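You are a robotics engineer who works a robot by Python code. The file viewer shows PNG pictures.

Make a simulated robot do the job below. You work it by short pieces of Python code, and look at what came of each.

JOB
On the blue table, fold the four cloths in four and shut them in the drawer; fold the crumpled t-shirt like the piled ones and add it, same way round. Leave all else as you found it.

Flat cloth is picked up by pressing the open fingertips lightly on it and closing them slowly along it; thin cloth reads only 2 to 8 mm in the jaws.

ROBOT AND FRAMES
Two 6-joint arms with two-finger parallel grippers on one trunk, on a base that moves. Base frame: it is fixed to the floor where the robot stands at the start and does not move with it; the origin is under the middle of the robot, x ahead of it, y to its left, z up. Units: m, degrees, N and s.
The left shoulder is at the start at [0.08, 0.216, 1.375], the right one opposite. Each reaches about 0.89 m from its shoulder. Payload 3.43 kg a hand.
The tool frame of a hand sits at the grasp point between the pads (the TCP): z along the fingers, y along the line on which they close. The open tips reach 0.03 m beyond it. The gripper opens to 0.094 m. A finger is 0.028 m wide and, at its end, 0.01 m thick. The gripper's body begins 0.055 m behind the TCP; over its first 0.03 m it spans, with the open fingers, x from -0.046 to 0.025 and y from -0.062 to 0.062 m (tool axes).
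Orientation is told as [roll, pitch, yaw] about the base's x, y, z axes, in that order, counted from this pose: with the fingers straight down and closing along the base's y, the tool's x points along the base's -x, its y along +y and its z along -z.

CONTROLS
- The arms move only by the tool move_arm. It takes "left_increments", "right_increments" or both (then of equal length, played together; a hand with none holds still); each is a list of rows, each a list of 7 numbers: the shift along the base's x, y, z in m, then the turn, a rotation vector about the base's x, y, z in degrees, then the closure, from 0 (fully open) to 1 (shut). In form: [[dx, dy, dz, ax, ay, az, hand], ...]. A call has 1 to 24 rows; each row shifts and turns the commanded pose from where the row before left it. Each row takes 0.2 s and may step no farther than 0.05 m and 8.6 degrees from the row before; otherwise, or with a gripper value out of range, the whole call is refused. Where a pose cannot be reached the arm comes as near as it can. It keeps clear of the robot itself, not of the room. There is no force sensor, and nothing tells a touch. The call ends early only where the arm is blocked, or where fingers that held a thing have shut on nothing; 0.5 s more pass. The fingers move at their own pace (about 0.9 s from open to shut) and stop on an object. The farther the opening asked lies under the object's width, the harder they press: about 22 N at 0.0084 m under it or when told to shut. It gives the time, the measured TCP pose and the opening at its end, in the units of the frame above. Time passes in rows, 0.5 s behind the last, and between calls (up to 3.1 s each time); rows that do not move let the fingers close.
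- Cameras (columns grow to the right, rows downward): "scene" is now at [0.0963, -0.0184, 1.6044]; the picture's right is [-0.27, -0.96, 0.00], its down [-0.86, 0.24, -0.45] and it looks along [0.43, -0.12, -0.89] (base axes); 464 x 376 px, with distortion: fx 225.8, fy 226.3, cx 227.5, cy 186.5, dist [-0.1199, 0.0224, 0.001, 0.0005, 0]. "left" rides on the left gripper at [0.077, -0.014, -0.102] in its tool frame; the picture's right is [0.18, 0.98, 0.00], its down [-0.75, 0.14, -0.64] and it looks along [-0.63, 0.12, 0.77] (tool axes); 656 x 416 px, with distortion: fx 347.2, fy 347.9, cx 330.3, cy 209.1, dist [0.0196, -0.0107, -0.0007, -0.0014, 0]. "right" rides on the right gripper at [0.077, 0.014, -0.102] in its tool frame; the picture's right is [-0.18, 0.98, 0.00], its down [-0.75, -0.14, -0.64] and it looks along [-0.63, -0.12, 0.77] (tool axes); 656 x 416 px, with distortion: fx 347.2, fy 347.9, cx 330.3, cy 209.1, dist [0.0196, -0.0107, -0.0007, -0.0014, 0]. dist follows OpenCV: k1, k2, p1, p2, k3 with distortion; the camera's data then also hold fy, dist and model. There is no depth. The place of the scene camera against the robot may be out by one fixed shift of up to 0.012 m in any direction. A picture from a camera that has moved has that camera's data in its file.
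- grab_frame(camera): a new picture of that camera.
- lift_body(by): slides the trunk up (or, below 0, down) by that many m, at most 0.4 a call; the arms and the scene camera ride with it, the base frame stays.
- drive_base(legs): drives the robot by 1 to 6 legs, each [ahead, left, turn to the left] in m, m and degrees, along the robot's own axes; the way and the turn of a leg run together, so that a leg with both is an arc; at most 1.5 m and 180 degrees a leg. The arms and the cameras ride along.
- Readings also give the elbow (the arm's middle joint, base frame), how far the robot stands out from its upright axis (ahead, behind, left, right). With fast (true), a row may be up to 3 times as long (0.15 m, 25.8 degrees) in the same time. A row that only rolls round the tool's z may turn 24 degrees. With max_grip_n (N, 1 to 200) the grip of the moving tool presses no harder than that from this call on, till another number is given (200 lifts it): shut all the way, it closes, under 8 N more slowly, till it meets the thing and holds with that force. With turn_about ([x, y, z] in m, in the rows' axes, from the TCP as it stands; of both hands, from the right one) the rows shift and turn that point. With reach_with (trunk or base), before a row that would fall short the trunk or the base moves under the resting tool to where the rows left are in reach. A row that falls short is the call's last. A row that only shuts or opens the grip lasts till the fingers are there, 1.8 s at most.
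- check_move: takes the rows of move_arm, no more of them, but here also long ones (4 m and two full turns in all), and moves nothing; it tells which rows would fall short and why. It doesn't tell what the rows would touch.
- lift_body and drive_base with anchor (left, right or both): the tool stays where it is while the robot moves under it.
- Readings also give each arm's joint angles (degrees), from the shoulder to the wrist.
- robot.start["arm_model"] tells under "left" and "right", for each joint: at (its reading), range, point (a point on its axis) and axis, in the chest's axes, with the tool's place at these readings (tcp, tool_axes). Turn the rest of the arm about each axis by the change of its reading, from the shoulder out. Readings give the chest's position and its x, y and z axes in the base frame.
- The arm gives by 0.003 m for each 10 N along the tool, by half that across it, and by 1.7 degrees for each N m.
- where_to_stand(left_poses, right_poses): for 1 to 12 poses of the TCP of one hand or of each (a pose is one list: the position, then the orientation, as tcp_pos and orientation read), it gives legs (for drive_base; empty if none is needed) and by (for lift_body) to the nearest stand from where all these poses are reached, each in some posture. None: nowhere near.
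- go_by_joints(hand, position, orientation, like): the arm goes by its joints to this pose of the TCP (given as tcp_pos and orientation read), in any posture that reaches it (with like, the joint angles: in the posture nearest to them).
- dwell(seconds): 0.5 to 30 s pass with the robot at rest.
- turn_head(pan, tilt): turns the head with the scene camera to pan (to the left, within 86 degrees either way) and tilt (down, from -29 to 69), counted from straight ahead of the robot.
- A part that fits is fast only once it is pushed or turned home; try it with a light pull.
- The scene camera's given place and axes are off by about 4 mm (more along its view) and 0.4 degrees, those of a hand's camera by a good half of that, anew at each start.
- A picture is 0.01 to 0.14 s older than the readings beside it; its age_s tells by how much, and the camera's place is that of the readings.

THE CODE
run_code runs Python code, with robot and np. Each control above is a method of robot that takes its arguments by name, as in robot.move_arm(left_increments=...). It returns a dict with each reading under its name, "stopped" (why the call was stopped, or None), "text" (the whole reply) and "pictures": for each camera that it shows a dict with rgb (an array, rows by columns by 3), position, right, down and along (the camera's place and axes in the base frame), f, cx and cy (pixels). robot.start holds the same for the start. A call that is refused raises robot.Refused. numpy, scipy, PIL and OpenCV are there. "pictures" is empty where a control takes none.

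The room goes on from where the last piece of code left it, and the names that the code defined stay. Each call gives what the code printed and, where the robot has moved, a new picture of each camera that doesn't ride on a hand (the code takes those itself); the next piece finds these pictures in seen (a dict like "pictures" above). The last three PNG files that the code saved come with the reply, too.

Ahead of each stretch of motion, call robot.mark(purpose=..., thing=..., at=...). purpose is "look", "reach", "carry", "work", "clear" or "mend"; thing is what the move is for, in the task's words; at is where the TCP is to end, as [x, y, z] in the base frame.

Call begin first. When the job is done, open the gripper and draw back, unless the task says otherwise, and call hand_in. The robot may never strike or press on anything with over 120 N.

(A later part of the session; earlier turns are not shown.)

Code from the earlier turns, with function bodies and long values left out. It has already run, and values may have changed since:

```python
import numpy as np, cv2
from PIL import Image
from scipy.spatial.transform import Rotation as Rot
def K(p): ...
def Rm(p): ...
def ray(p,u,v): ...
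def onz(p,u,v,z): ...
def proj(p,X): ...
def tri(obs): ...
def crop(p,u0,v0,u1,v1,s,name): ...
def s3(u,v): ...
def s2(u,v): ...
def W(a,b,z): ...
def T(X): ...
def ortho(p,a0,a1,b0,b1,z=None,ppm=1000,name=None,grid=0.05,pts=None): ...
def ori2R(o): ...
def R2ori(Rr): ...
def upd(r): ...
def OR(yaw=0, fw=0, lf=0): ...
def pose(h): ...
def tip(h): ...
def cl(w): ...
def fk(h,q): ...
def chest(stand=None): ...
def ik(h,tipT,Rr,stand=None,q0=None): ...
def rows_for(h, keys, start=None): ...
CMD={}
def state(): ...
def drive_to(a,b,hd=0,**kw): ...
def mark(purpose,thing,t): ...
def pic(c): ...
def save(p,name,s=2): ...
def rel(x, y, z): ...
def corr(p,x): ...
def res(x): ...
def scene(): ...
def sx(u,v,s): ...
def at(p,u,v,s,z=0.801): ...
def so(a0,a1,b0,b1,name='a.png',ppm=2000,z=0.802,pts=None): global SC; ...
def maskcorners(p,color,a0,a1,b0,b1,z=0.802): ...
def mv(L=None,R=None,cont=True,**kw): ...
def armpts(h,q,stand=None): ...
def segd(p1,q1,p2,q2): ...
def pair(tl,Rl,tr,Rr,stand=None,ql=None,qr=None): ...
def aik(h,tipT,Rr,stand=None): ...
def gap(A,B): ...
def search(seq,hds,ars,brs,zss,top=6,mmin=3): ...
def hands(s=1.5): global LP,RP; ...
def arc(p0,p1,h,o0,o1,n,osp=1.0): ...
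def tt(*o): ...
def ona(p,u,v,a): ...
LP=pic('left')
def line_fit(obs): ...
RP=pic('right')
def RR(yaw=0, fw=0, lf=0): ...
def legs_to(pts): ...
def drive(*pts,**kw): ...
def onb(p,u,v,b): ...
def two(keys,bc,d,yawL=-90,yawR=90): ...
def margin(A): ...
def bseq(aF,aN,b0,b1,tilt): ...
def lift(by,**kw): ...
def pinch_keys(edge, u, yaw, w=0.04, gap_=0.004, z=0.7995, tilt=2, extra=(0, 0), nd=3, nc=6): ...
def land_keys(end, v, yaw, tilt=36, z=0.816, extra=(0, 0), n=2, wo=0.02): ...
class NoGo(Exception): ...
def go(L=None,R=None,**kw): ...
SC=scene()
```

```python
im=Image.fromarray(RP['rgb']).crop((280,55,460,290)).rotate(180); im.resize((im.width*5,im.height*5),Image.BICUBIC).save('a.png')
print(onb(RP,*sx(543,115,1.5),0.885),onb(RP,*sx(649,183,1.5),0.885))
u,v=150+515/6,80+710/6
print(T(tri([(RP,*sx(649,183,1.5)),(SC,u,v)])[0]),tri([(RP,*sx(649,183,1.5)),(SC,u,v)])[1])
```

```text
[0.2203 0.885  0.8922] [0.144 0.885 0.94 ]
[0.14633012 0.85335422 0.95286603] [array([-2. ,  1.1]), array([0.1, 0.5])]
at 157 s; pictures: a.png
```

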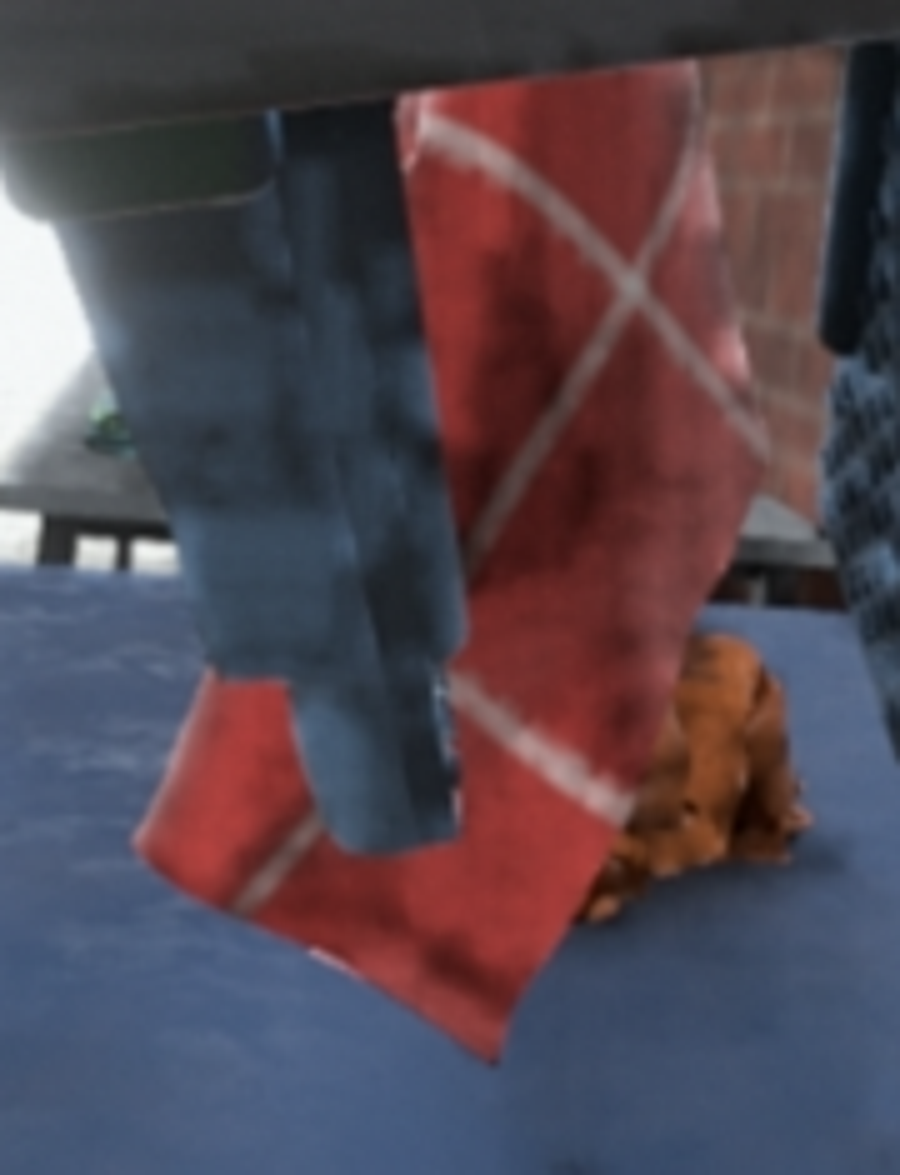

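```python
go(L=[(3,(0.30,0.90,1.105),OR(-90,52),None),(3,(0.235,0.90,1.04),OR(-90,46),None),(7,(0.02,0.93,0.85),OR(-90,22),None)],R=[(6,(0.15,0.66,0.97),OR(90,15,25),None),(7,(0.12,0.66,0.93),OR(90,10,10),None)])
hands(1); so(-0.03,0.40,0.68,1.1,'c.png')
```

```text
left tip [0.0196 0.9306 0.8505] open 0.0088 q [-40.8, -14.8, 0.0, 112.9, -14.6, -81.4, -48.9] err mm [-0.5  0.6  0.5]
right tip [0.1196 0.66   0.9311] open 0.035 q [8.4, 1.6, 0.0, 113.3, 11.9, -105.9, -94.2] err mm [-0.4 -0.   1.1]
robot [-0.348  0.887  1.42 ] hd -0.3 t 162.7
at 163 s; pictures: scene, a.png, b.png, c.png
```

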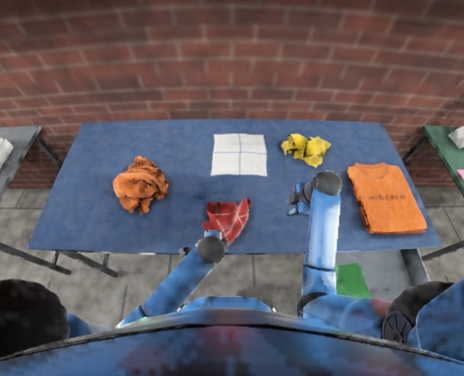

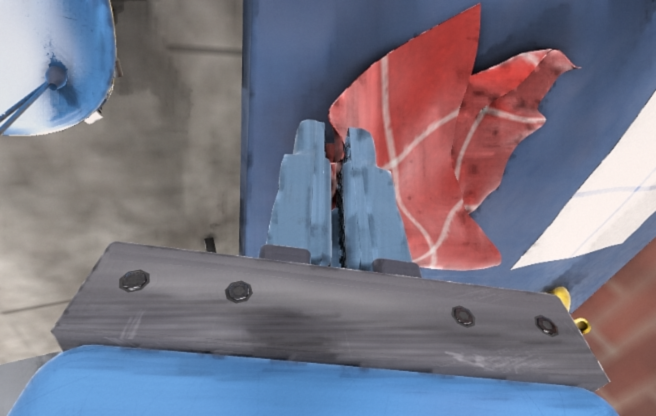

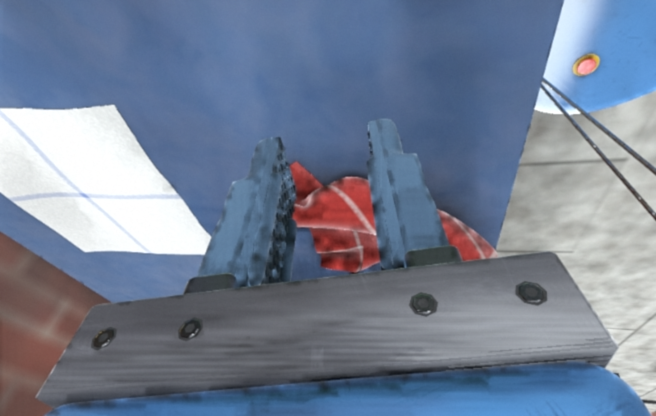

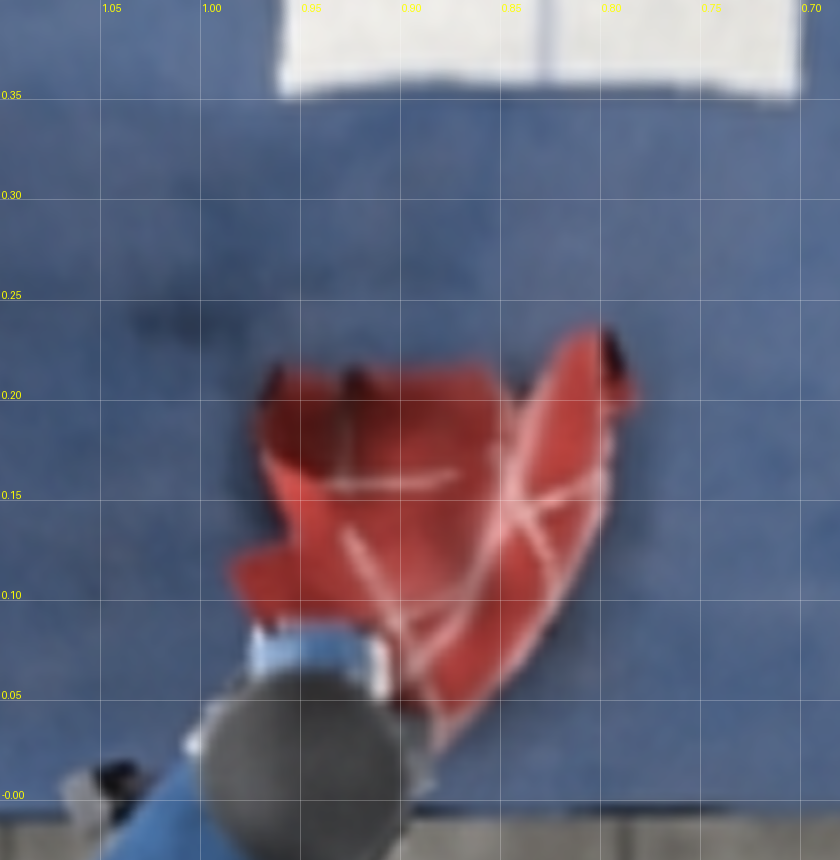

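```python
go(L=[(2,(0.025,0.93,0.83),OR(-90,22),None),(2,(0.022,0.93,0.832),None,cl(0.03)),(2,(0.0,0.95,0.88),OR(-90,15),None),(5,(0.19,0.975,0.87),OR(-90,3),cl(0.04))],R=[(11,(0.19,0.785,0.87),OR(60,3,0),cl(0.04))])
hands()
```

```text
left tip [0.1893 0.9743 0.87  ] open 0.0395 q [-15.9, 17.2, 0.0, 83.0, -0.8, -97.2, -74.2] err mm [-0.8 -0.7  0. ]
right tip [0.1903 0.7846 0.871 ] open 0.0409 q [-14.5, 16.8, 0.0, 83.8, -0.9, -97.4, -45.6] err mm [ 0.1 -0.3  0.9]
robot [-0.348  0.886  1.42 ] hd -0.3 t 166.7
at 167 s; pictures: scene, a.png, b.png
```

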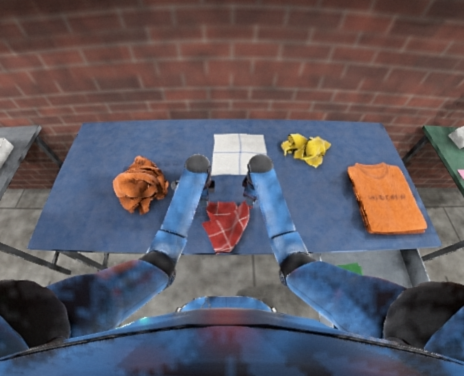

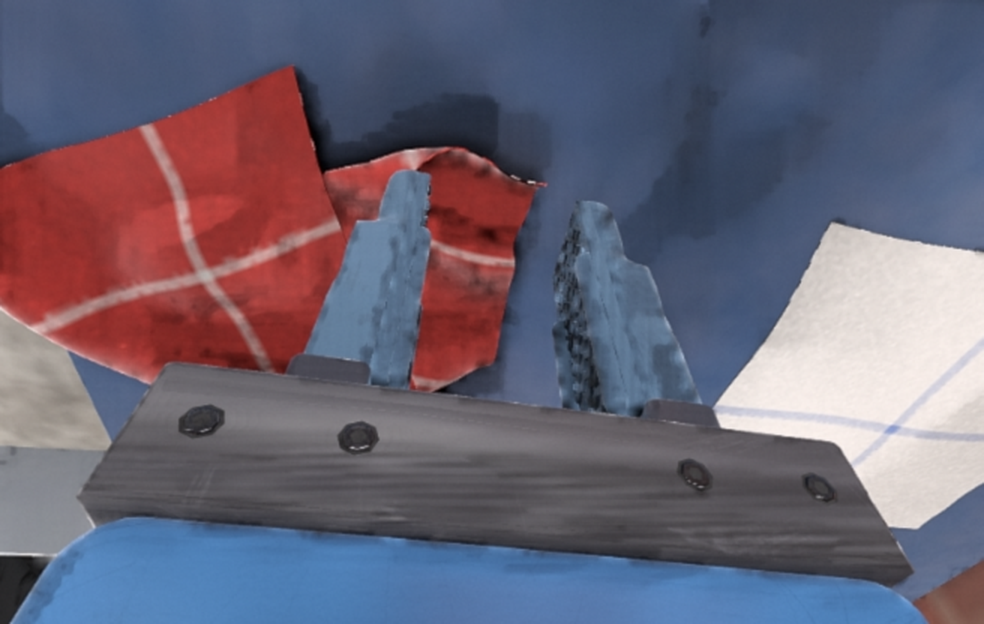

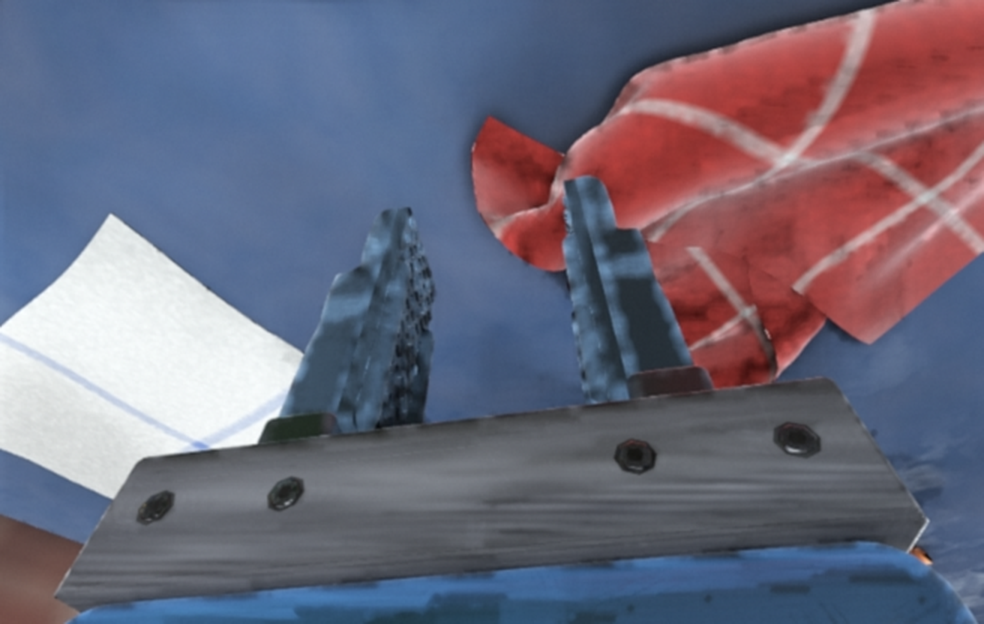

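```python
for n,uv in dict(C=(490,115),C1=(563,155),C2=(471,155),C3=(492,225),fl=(556,190)).items(): print(n,at(RP,*uv,1.5,0.802))
for n,uv in dict(D=(547,184),D1=(515,262),D2=(455,148),D3=(495,362),A=(293,65)).items(): print(n,at(LP,*uv,1.5,0.802),at(LP,*uv,1.5,0.815))
ortho(RP,0.12,0.28,0.73,0.89,z=0.803,ppm=4000,name='a.png',grid=0.02);ortho(LP,0.10,0.26,0.87,1.03,z=0.803,ppm=4000,name='b.png',grid=0.02)
```

```text
C [0.191  0.7776 0.802 ]
C1 [0.1791 0.8084 0.802 ]
C2 [0.2075 0.7847 0.802 ]
C3 [0.2227 0.8149 0.802 ]
fl [0.1904 0.8191 0.802 ]
D [0.2172 0.9586 0.802 ] [0.2139 0.9647 0.815 ]
D1 [0.212  0.9182 0.802 ] [0.2091 0.9269 0.815 ]
D2 [0.1775 0.9679 0.802 ] [0.1768 0.9733 0.815 ]
D3 [0.2147 0.8519 0.802 ] [0.2116 0.8649 0.815 ]
A [0.1182 0.9883 0.802 ] [0.1214 0.9924 0.815 ]
at 167 s; pictures: a.png, b.png
```

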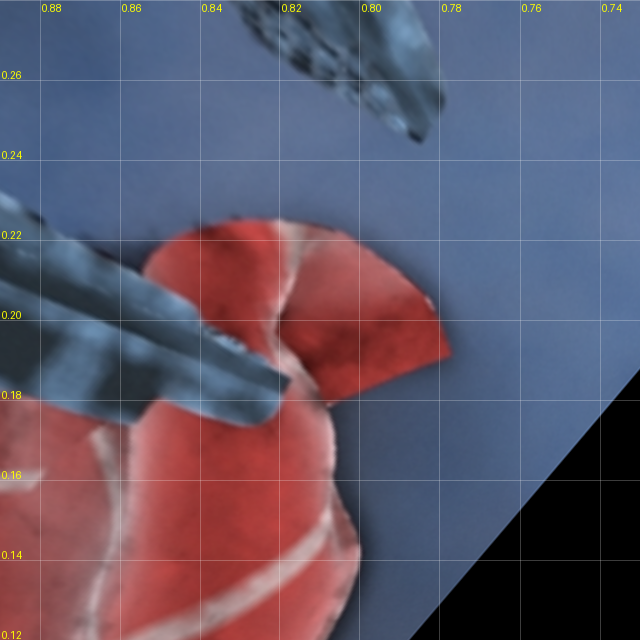

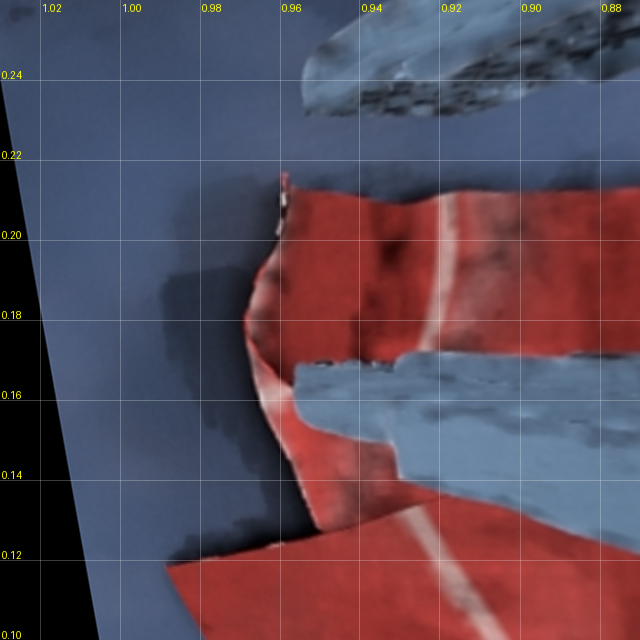

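```python
kl,pl=pinch_keys((0.213,0.951),(-1,0),-90,w=0.038,tilt=1.5,nd=5); kr,pr=pinch_keys((0.194,0.7776),(0.08,1),-4,w=0.032,gap_=0.002,tilt=1.5,nd=9)
kl=[(4,None,None,None)]+kl
go(L=kl,R=kr); hands(1)
go(L=[(2,(pl[0],pl[1],0.85),OR(-90,5),None),(5,(0.17,0.99,1.02),OR(-90,32),None),(4,(0.14,1.005,1.13),OR(-90,50),None)],
   R=[(2,(pr[0],pr[1],0.85),OR(10,5),None),(5,(0.17,0.775,1.02),OR(45,32),None),(4,(0.14,0.755,1.13),OR(72,50),None)])
hands(); SC=scene(); crop(SC,140,90,320,260,5,'c.png')
```

```text
left tip [0.1833 0.9503 0.8026] open 0.0021 q [-18.2, 21.5, 0.0, 64.5, 0.5, -87.4, -71.8] err mm [ 0.3 -0.7  1.1]
right tip [0.1964 0.8034 0.8029] open 0.0059 q [-15.4, 21.2, 0.0, 65.0, 1.2, -85.4, 19.4] err mm [ 0.2 -0.1  1.4]
robot [-0.349  0.886  1.42 ] hd -0.3 t 171.4
step big right_increments 0.035 8.8
Traceback (most recent call last):
  File "code76", line 5, in <module>
    go(L=[(2,(pl[0],pl[1],0.85),OR(-90,5),None),(5,(0.17,0.99,1.02),OR(-90,32),None),(4,(0.14,1.005,1.13),OR(-90,50),None)],
    ~~^^^^^^^^^^^^^^^^^^^^^^^^^^^^^^^^^^^^^^^^^^^^^^^^^^^^^^^^^^^^^^^^^^^^^^^^^^^^^^^^^^^^^^^^^^^^^^^^^^^^^^^^^^^^^^^^^^^^^^
  File "code71", line 8, in go
    r=mv(L=L,R=R,**kw)
  File "code16", line 7, in mv
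    r=_mv(L=L,R=R,cont=cont,**kw)
  File "code6", line 72, in mv
    r=upd(robot.move_arm(**{k:v[i:i+24] for k,v in a.items()},**kw))
          ~~~~~~~~~~~~~~^^^^^^^^^^^^^^^^^^^^^^^^^^^^^^^^^^^^^^^^^^^
Refused: row 3 steps farther than a row can; nothing moved
at 172 s; pictures: scene, a.png, b.png
```

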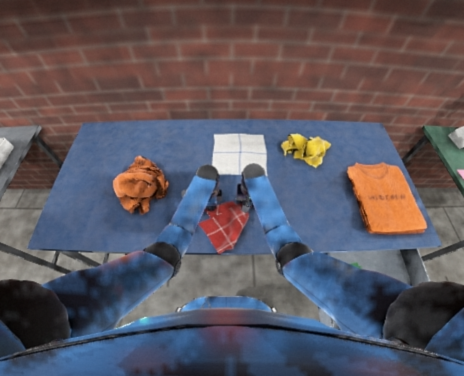

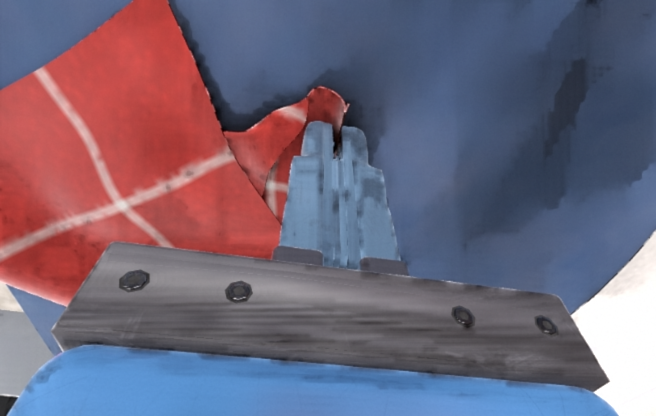

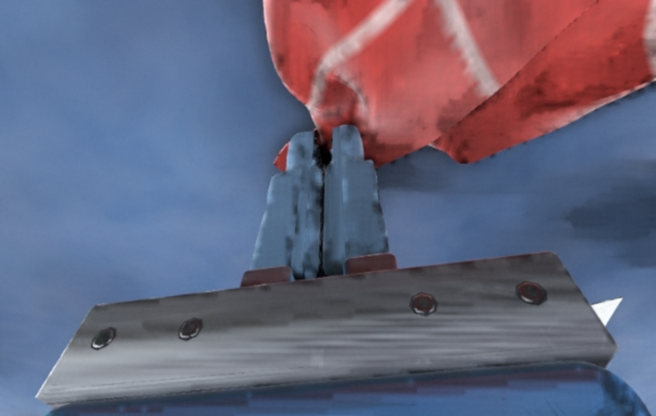

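```python
def autosize(L,R,lim=1):
    ks={h:list(k) for h,k in(('left',L),('right',R)) if k is not None}; need={}
    for h,k in ks.items():
        p,Rr=CMD.get(h) or pose(h); tp=p+0.03*Rr[:,2]; need[h]=[]
        for n,t2,R2,g in k:
            t2=tp if t2 is None else W(*t2); R2=Rr if R2 is None else R2
            ang=np.degrees(Rot.from_matrix(R2@Rr.T).magnitude()); dist=np.linalg.norm(t2-tp)+0.03*np.linalg.norm(R2[:,2]-Rr[:,2])
            need[h].append(max(n,int(np.ceil(ang/(8.5*lim))),int(np.ceil(dist/(0.0495*lim))))); tp=t2;Rr=R2
    if len(ks)==2 and [k[0] for k in ks['left']]==[k[0] for k in ks['right']]:
        m=[max(x,y) for x,y in zip(need['left'],need['right'])]; need={'left':m,'right':m}
    out={h:[(n,*k[1:]) for n,k in zip(need[h],ks[h])] for h in ks}
    return out.get('left'),out.get('right')
_go=go
def go(L=None,R=None,**kw):
    L,R=autosize(L,R,3 if kw.get('fast') else 1); return _go(L=L,R=R,**kw)
go(L=[(2,(pl[0],pl[1],0.85),OR(-90,5),None),(4,(0.175,0.97,0.98),OR(-90,25),None)],
   R=[(2,(pr[0],pr[1],0.85),OR(10,5),None),(4,(0.175,0.785,0.98),OR(38,25),None)])
hands(); SC=scene(); crop(SC,140,120,320,260,5,'c.png')
```

```text
left tip [0.1753 0.9702 0.9806] open 0.0021 q [-20.8, 6.1, 0.0, 114.6, -8.6, -97.0, -72.1] err mm [0.3 0.3 0.6]
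right tip [0.1752 0.785  0.9804] open 0.0018 q [-18.6, 5.3, 0.0, 115.5, -8.0, -96.7, -21.9] err mm [0.1 0.1 0.3]
robot [-0.348  0.886  1.42 ] hd -0.3 t 173.5
at 174 s; pictures: scene, a.png, b.png, c.png
```

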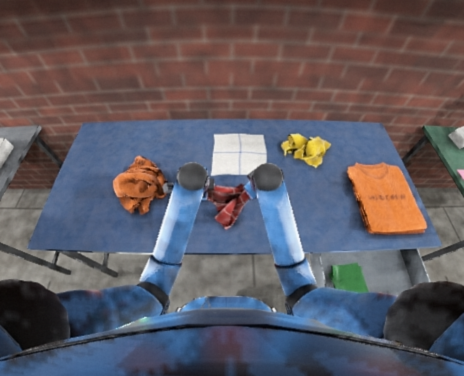

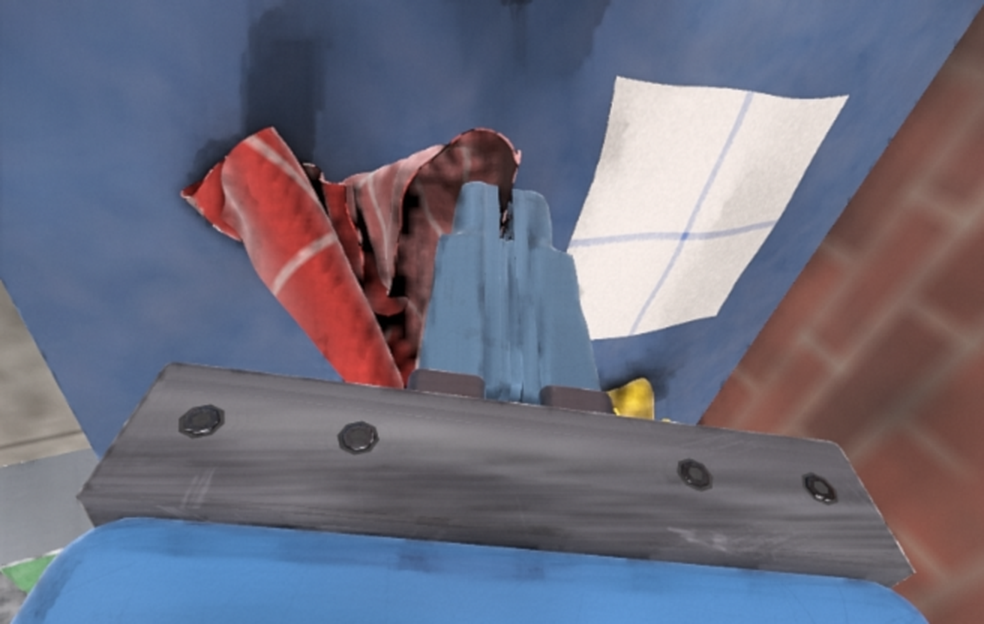

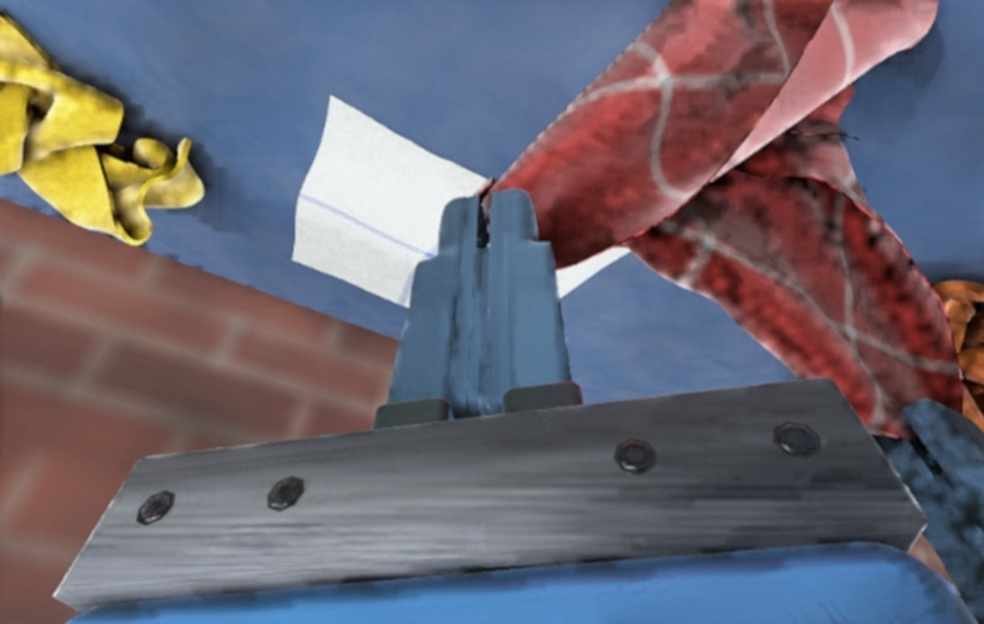

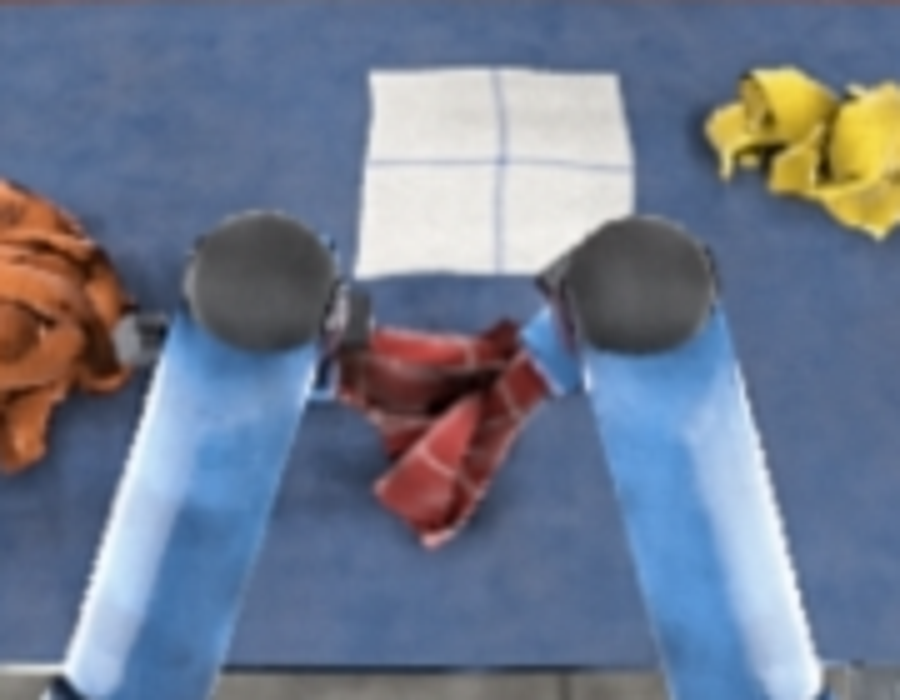

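```python
go(L=[(5,(0.15,0.992,1.14),OR(-90,50),None)],R=[(5,(0.15,0.76,1.14),OR(70,50),None)])
hands(); SC=scene(); crop(SC,130,90,330,260,5,'c.png')
```

```text
left tip [0.1513 0.9918 1.1402] open 0.0021 q [-24.6, 1.2, 0.0, 142.4, -18.6, -96.2, -75.6] err mm [ 1.4 -0.2  0.3]
right tip [0.1507 0.7602 1.1404] open 0.0018 q [-20.7, -0.4, 0.0, 143.8, -15.8, -94.6, -57.8] err mm [0.5 0.2 0.2]
robot [-0.347  0.886  1.42 ] hd -0.3 t 176.0
at 178 s; pictures: scene, a.png, b.png, c.png
```

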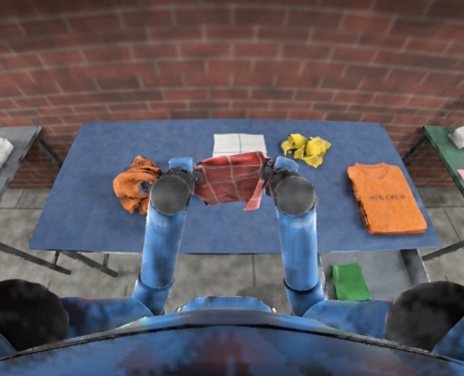

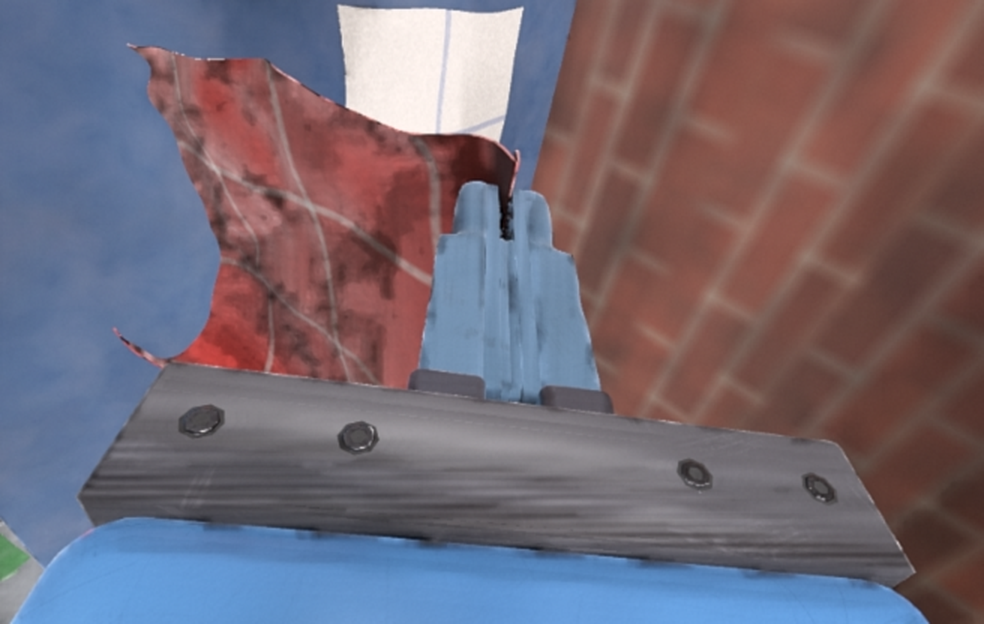

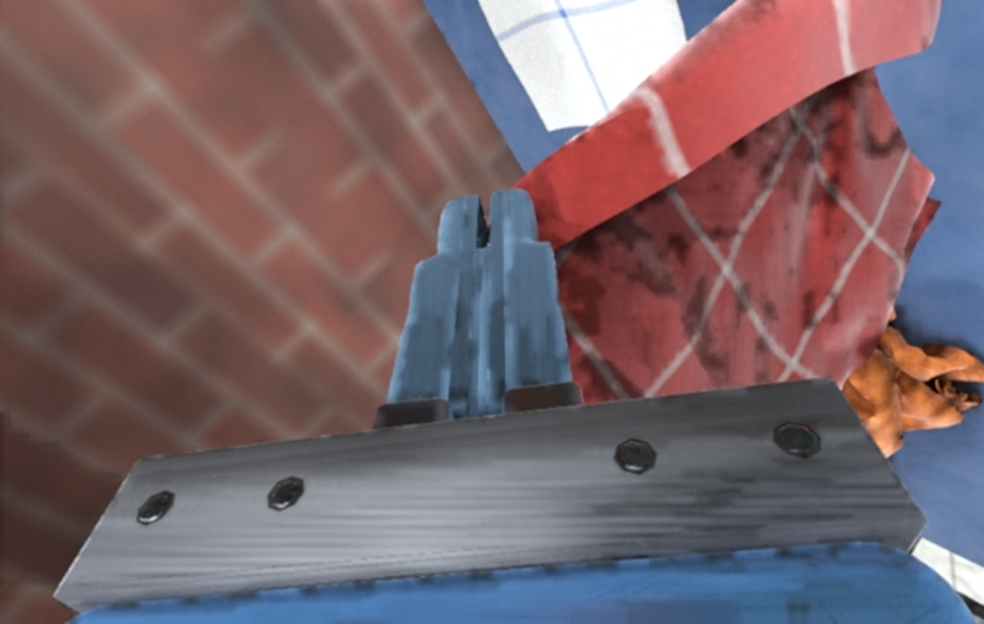

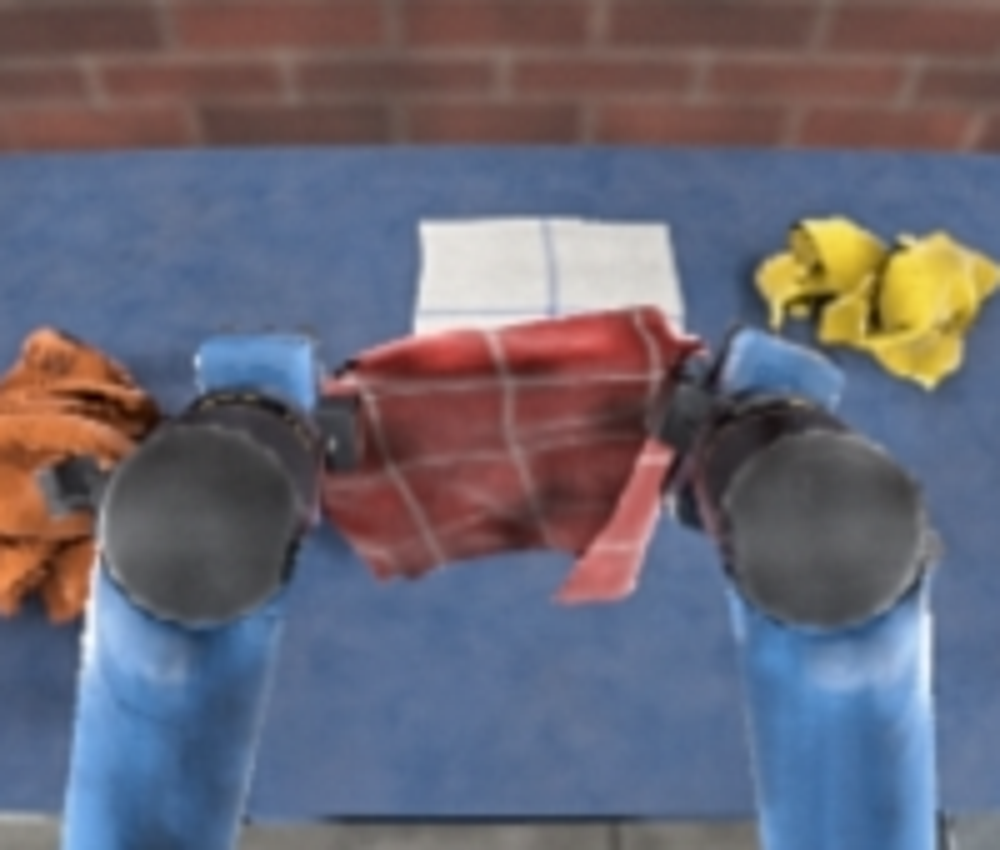

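```python
go(L=[(5,(0.10,0.997,1.11),OR(-92,45),None)],R=[(5,(0.10,0.753,1.11),OR(105,45),None)])
hands(); SC=scene(); crop(SC,130,100,330,270,5,'c.png')
```

```text
5 rows: right hand would fall short: row 4, 5 (row 4: joint 3 at its end (1 is at the shoulder); short by 0.009 m and 5.0 degrees; the last pose is in reach with the trunk moved by 0.05 m; with reach_with the robot looks for a place from which the rows are in reach)

Traceback (most recent call last):
  File "code79", line 2, in <module>
    go(L=[(5,(0.10,0.997,1.11),OR(-92,45),None)],R=[(5,(0.10,0.753,1.11),OR(105,45),None)])
    ~~^^^^^^^^^^^^^^^^^^^^^^^^^^^^^^^^^^^^^^^^^^^^^^^^^^^^^^^^^^^^^^^^^^^^^^^^^^^^^^^^^^^^^
  File "code77", line 16, in go
    L,R=autosize(L,R,3 if kw.get('fast') else 1); return _go(L=L,R=R,**kw)
                                                         ~~~^^^^^^^^^^^^^^
  File "code71", line 7, in go
    if 'every row' not in r['text']: print(b.getvalue()); raise NoGo('not moved')
                                                          ^^^^^^^^^^^^^^^^^^^^^^^
NoGo: not moved
at 180 s; pictures: scene
```

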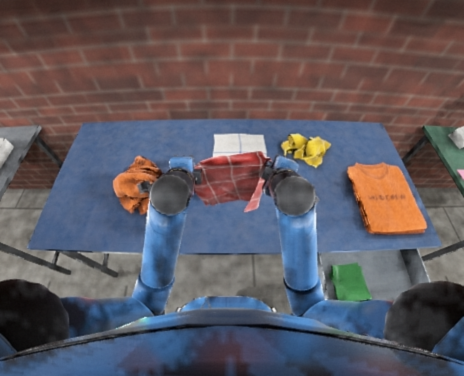

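```python
go(L=[(5,(0.14,0.997,1.11),OR(-92,42),None)],R=[(5,(0.14,0.753,1.11),OR(108,42),None)])
hands(); SC=scene(); crop(SC,130,100,330,270,5,'c.png')
```

```text
left tip [0.1402 0.9962 1.1107] open 0.0021 q [-22.7, 1.4, 0.0, 140.3, -15.4, -101.5, -77.6] err mm [ 0.2 -0.8  0.7]
right tip [0.14   0.753  1.1104] open 0.0018 q [-18.1, 0.2, 0.0, 141.6, -11.9, -100.8, -96.9] err mm [-0.1 -0.1  0.3]
robot [-0.348  0.886  1.42 ] hd -0.3 t 181.4
at 183 s; pictures: scene, a.png, b.png, c.png
```

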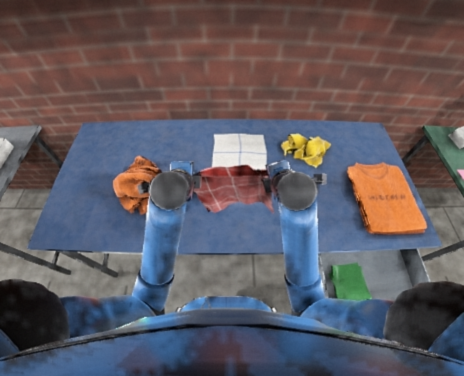

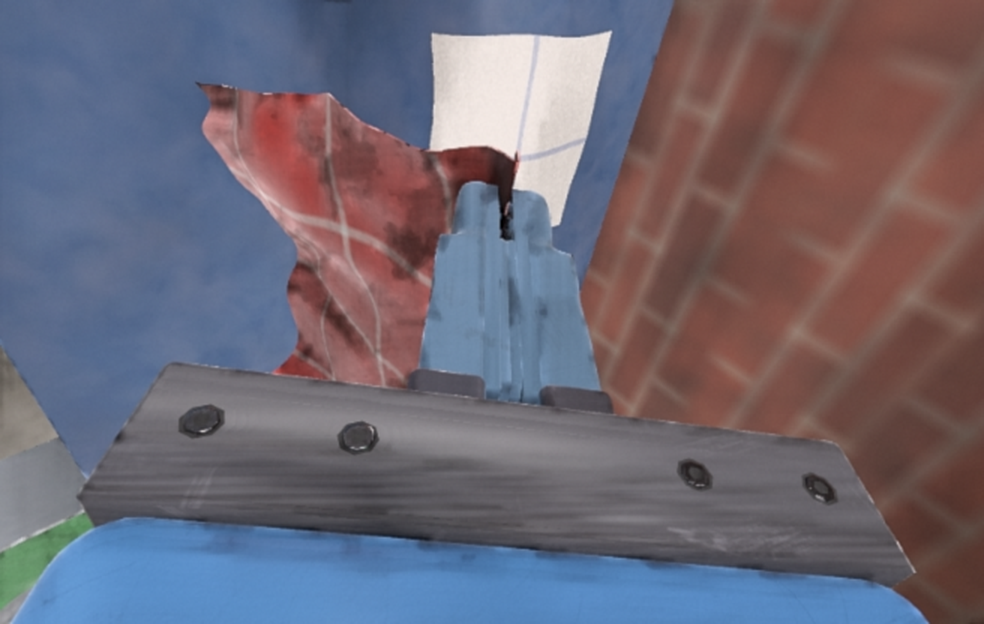

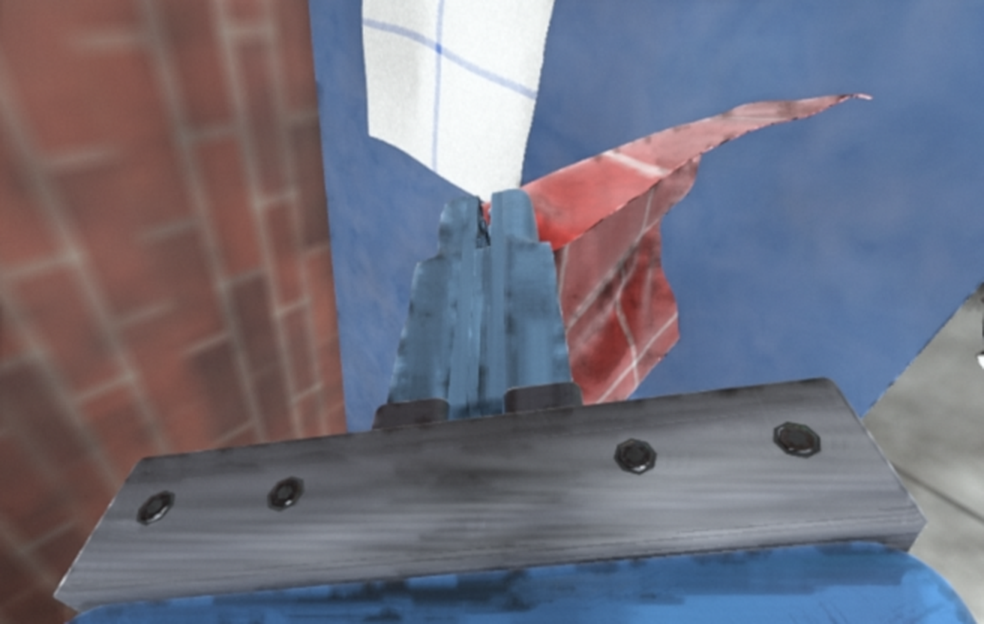

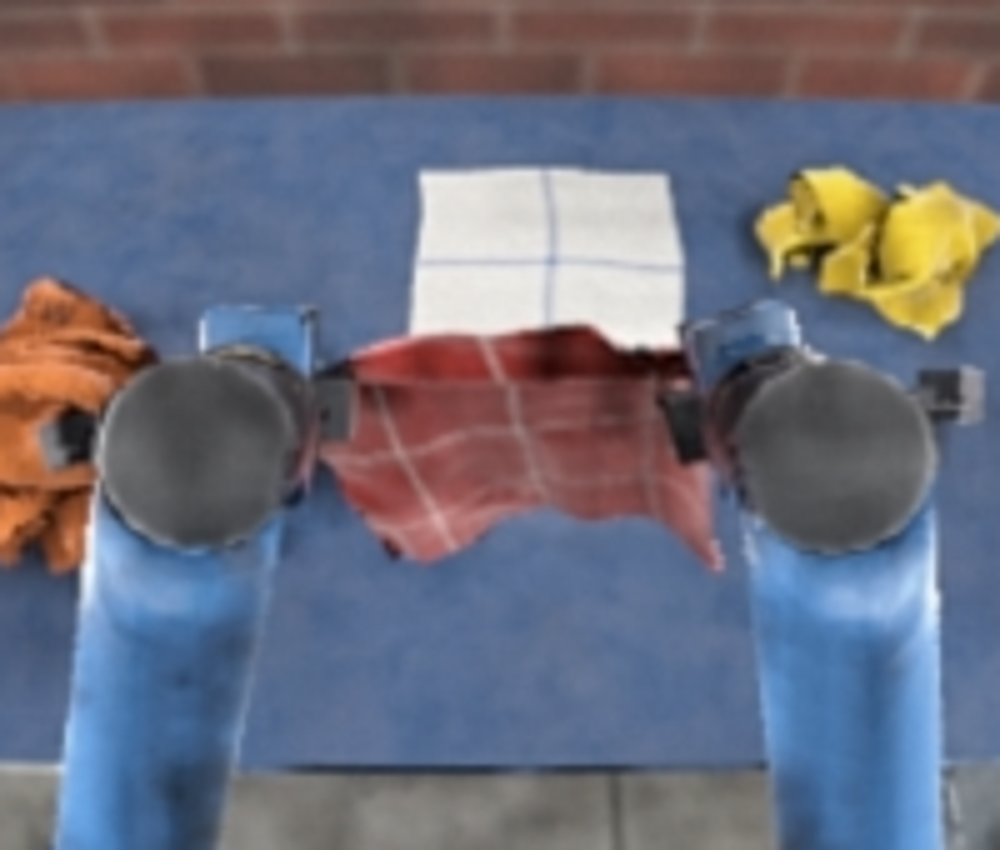

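```python
drive((-0.55,0.885,0))
lift(-0.09)
def lr(keys,bl,br,yl=-90,yr=90):
    return dict(L=[(n,(a,bl,z),OR(yl,fw),g) for n,a,z,fw,g in keys],R=[(n,(a,br,z),OR(yr,fw),g) for n,a,z,fw,g in keys])
go(**lr([(3,-0.045,0.90,28,None),(3,0.02,0.865,20,None),(3,0.10,0.85,15,None)],0.997,0.753,-92,104))
drive((-0.36,0.885,0))
hands(1); so(-0.05,0.40,0.68,1.08,'c.png')
```

```text
left tip [-0.0613  0.9989  1.1118] open 0.0021 q [-22.7, 1.4, 0.0, 140.4, -15.4, -101.5, -77.6] 
right tip [-0.0602  0.7561  1.1119] open 0.0018 q [-18.2, 0.3, 0.0, 141.7, -12.1, -100.9, -96.8] 
robot [-0.55   0.886  1.42 ] hd 0.1 t 185.9
left tip [-0.059   0.9983  1.0218] open 0.0021 q [-22.9, 1.6, 0.0, 140.4, -15.5, -101.7, -77.6] 
right tip [-0.0582  0.7567  1.0215] open 0.0018 q [-18.4, 0.4, 0.0, 141.7, -12.3, -101.1, -96.7] 
robot [-0.547  0.886  1.33 ] hd 0.1 t 187.7
left tip [0.1006 0.9972 0.8478] open 0.0021 q [-11.9, 27.7, 0.0, 77.8, -2.8, -90.9, -80.9] err mm [ 0.6  0.2 -2.2]
right tip [0.1005 0.7524 0.8485] open 0.0018 q [-8.8, 26.7, 0.0, 79.6, -1.9, -91.5, -95.4] err mm [ 0.6 -0.8 -1.5]
robot [-0.545  0.886  1.33 ] hd 0.1 t 190.2
left tip [0.282  0.9951 0.85  ] open 0.0021 q [-11.9, 27.7, 0.0, 77.9, -2.9, -90.8, -80.9] 
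right tip [0.2817 0.7508 0.8508] open 0.0018 q [-8.8, 26.8, 0.0, 79.6, -2.0, -91.4, -95.4] 
robot [-0.366  0.886  1.33 ] hd 0.2 t 192.9
at 193 s; pictures: scene, a.png, b.png, c.png
```

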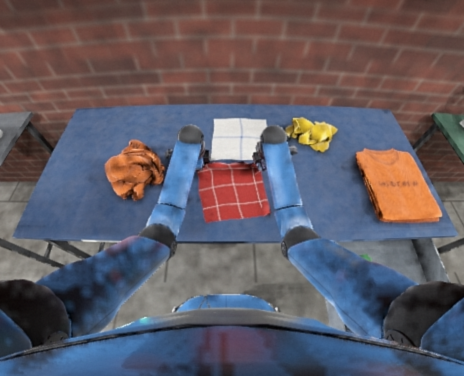

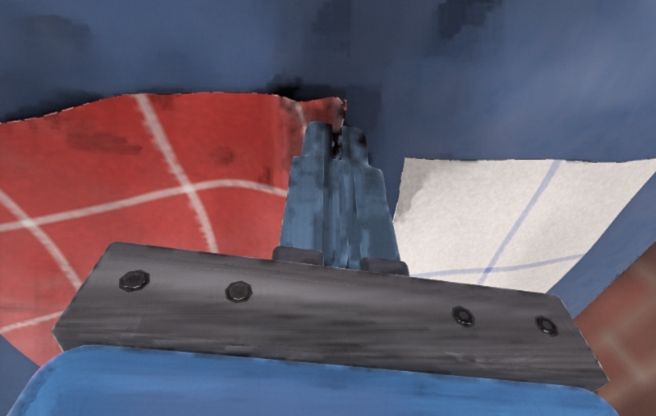

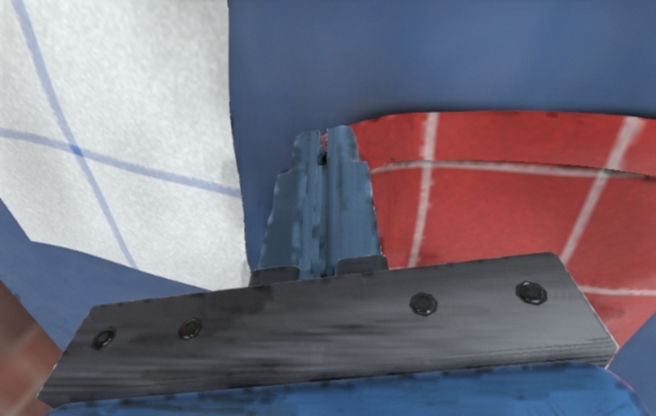

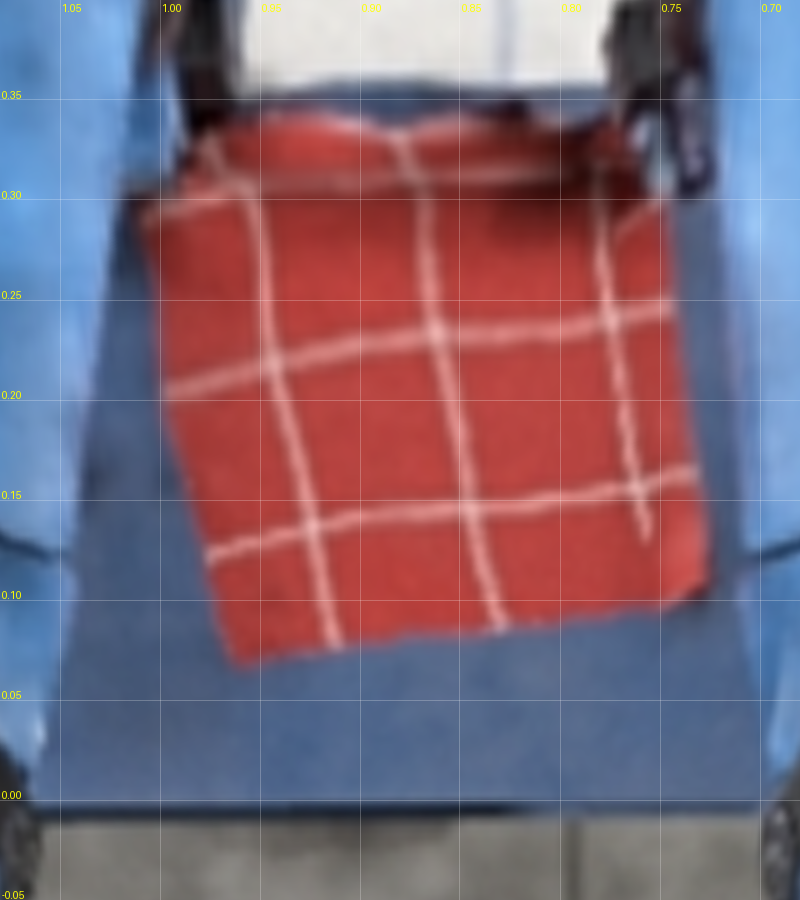

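```python
go(L=[(2,(0.305,0.997,0.818),OR(-92,5),None),(2,(0.307,0.997,0.815),None,cl(0.02)),(2,(0.335,0.997,0.822),None,None),(3,(0.31,1.03,0.89),OR(-92,8),cl(0.03))],
   R=[(2,(0.292,0.752,0.818),OR(104,5),None),(2,(0.294,0.752,0.815),None,cl(0.02)),(2,(0.32,0.745,0.822),None,None),(3,(0.27,0.72,0.89),OR(90,8),cl(0.04))])
hands(); so(-0.0,0.40,0.68,1.08,'c.png',ppm=2500)
```

```text
left tip [0.3115 1.0302 0.8889] open 0.0301 q [-7.2, 38.1, 0.0, 68.4, -0.9, -98.6, -85.0] err mm [ 1.5  0.2 -1.1]
right tip [0.2711 0.7193 0.8887] open 0.0399 q [-5.3, 30.5, 0.0, 81.6, -0.7, -104.1, -85.1] err mm [ 1.  -0.7 -1.3]
robot [-0.364  0.886  1.33 ] hd 0.2 t 195.4
at 195 s; pictures: scene, a.png, b.png, c.png
```

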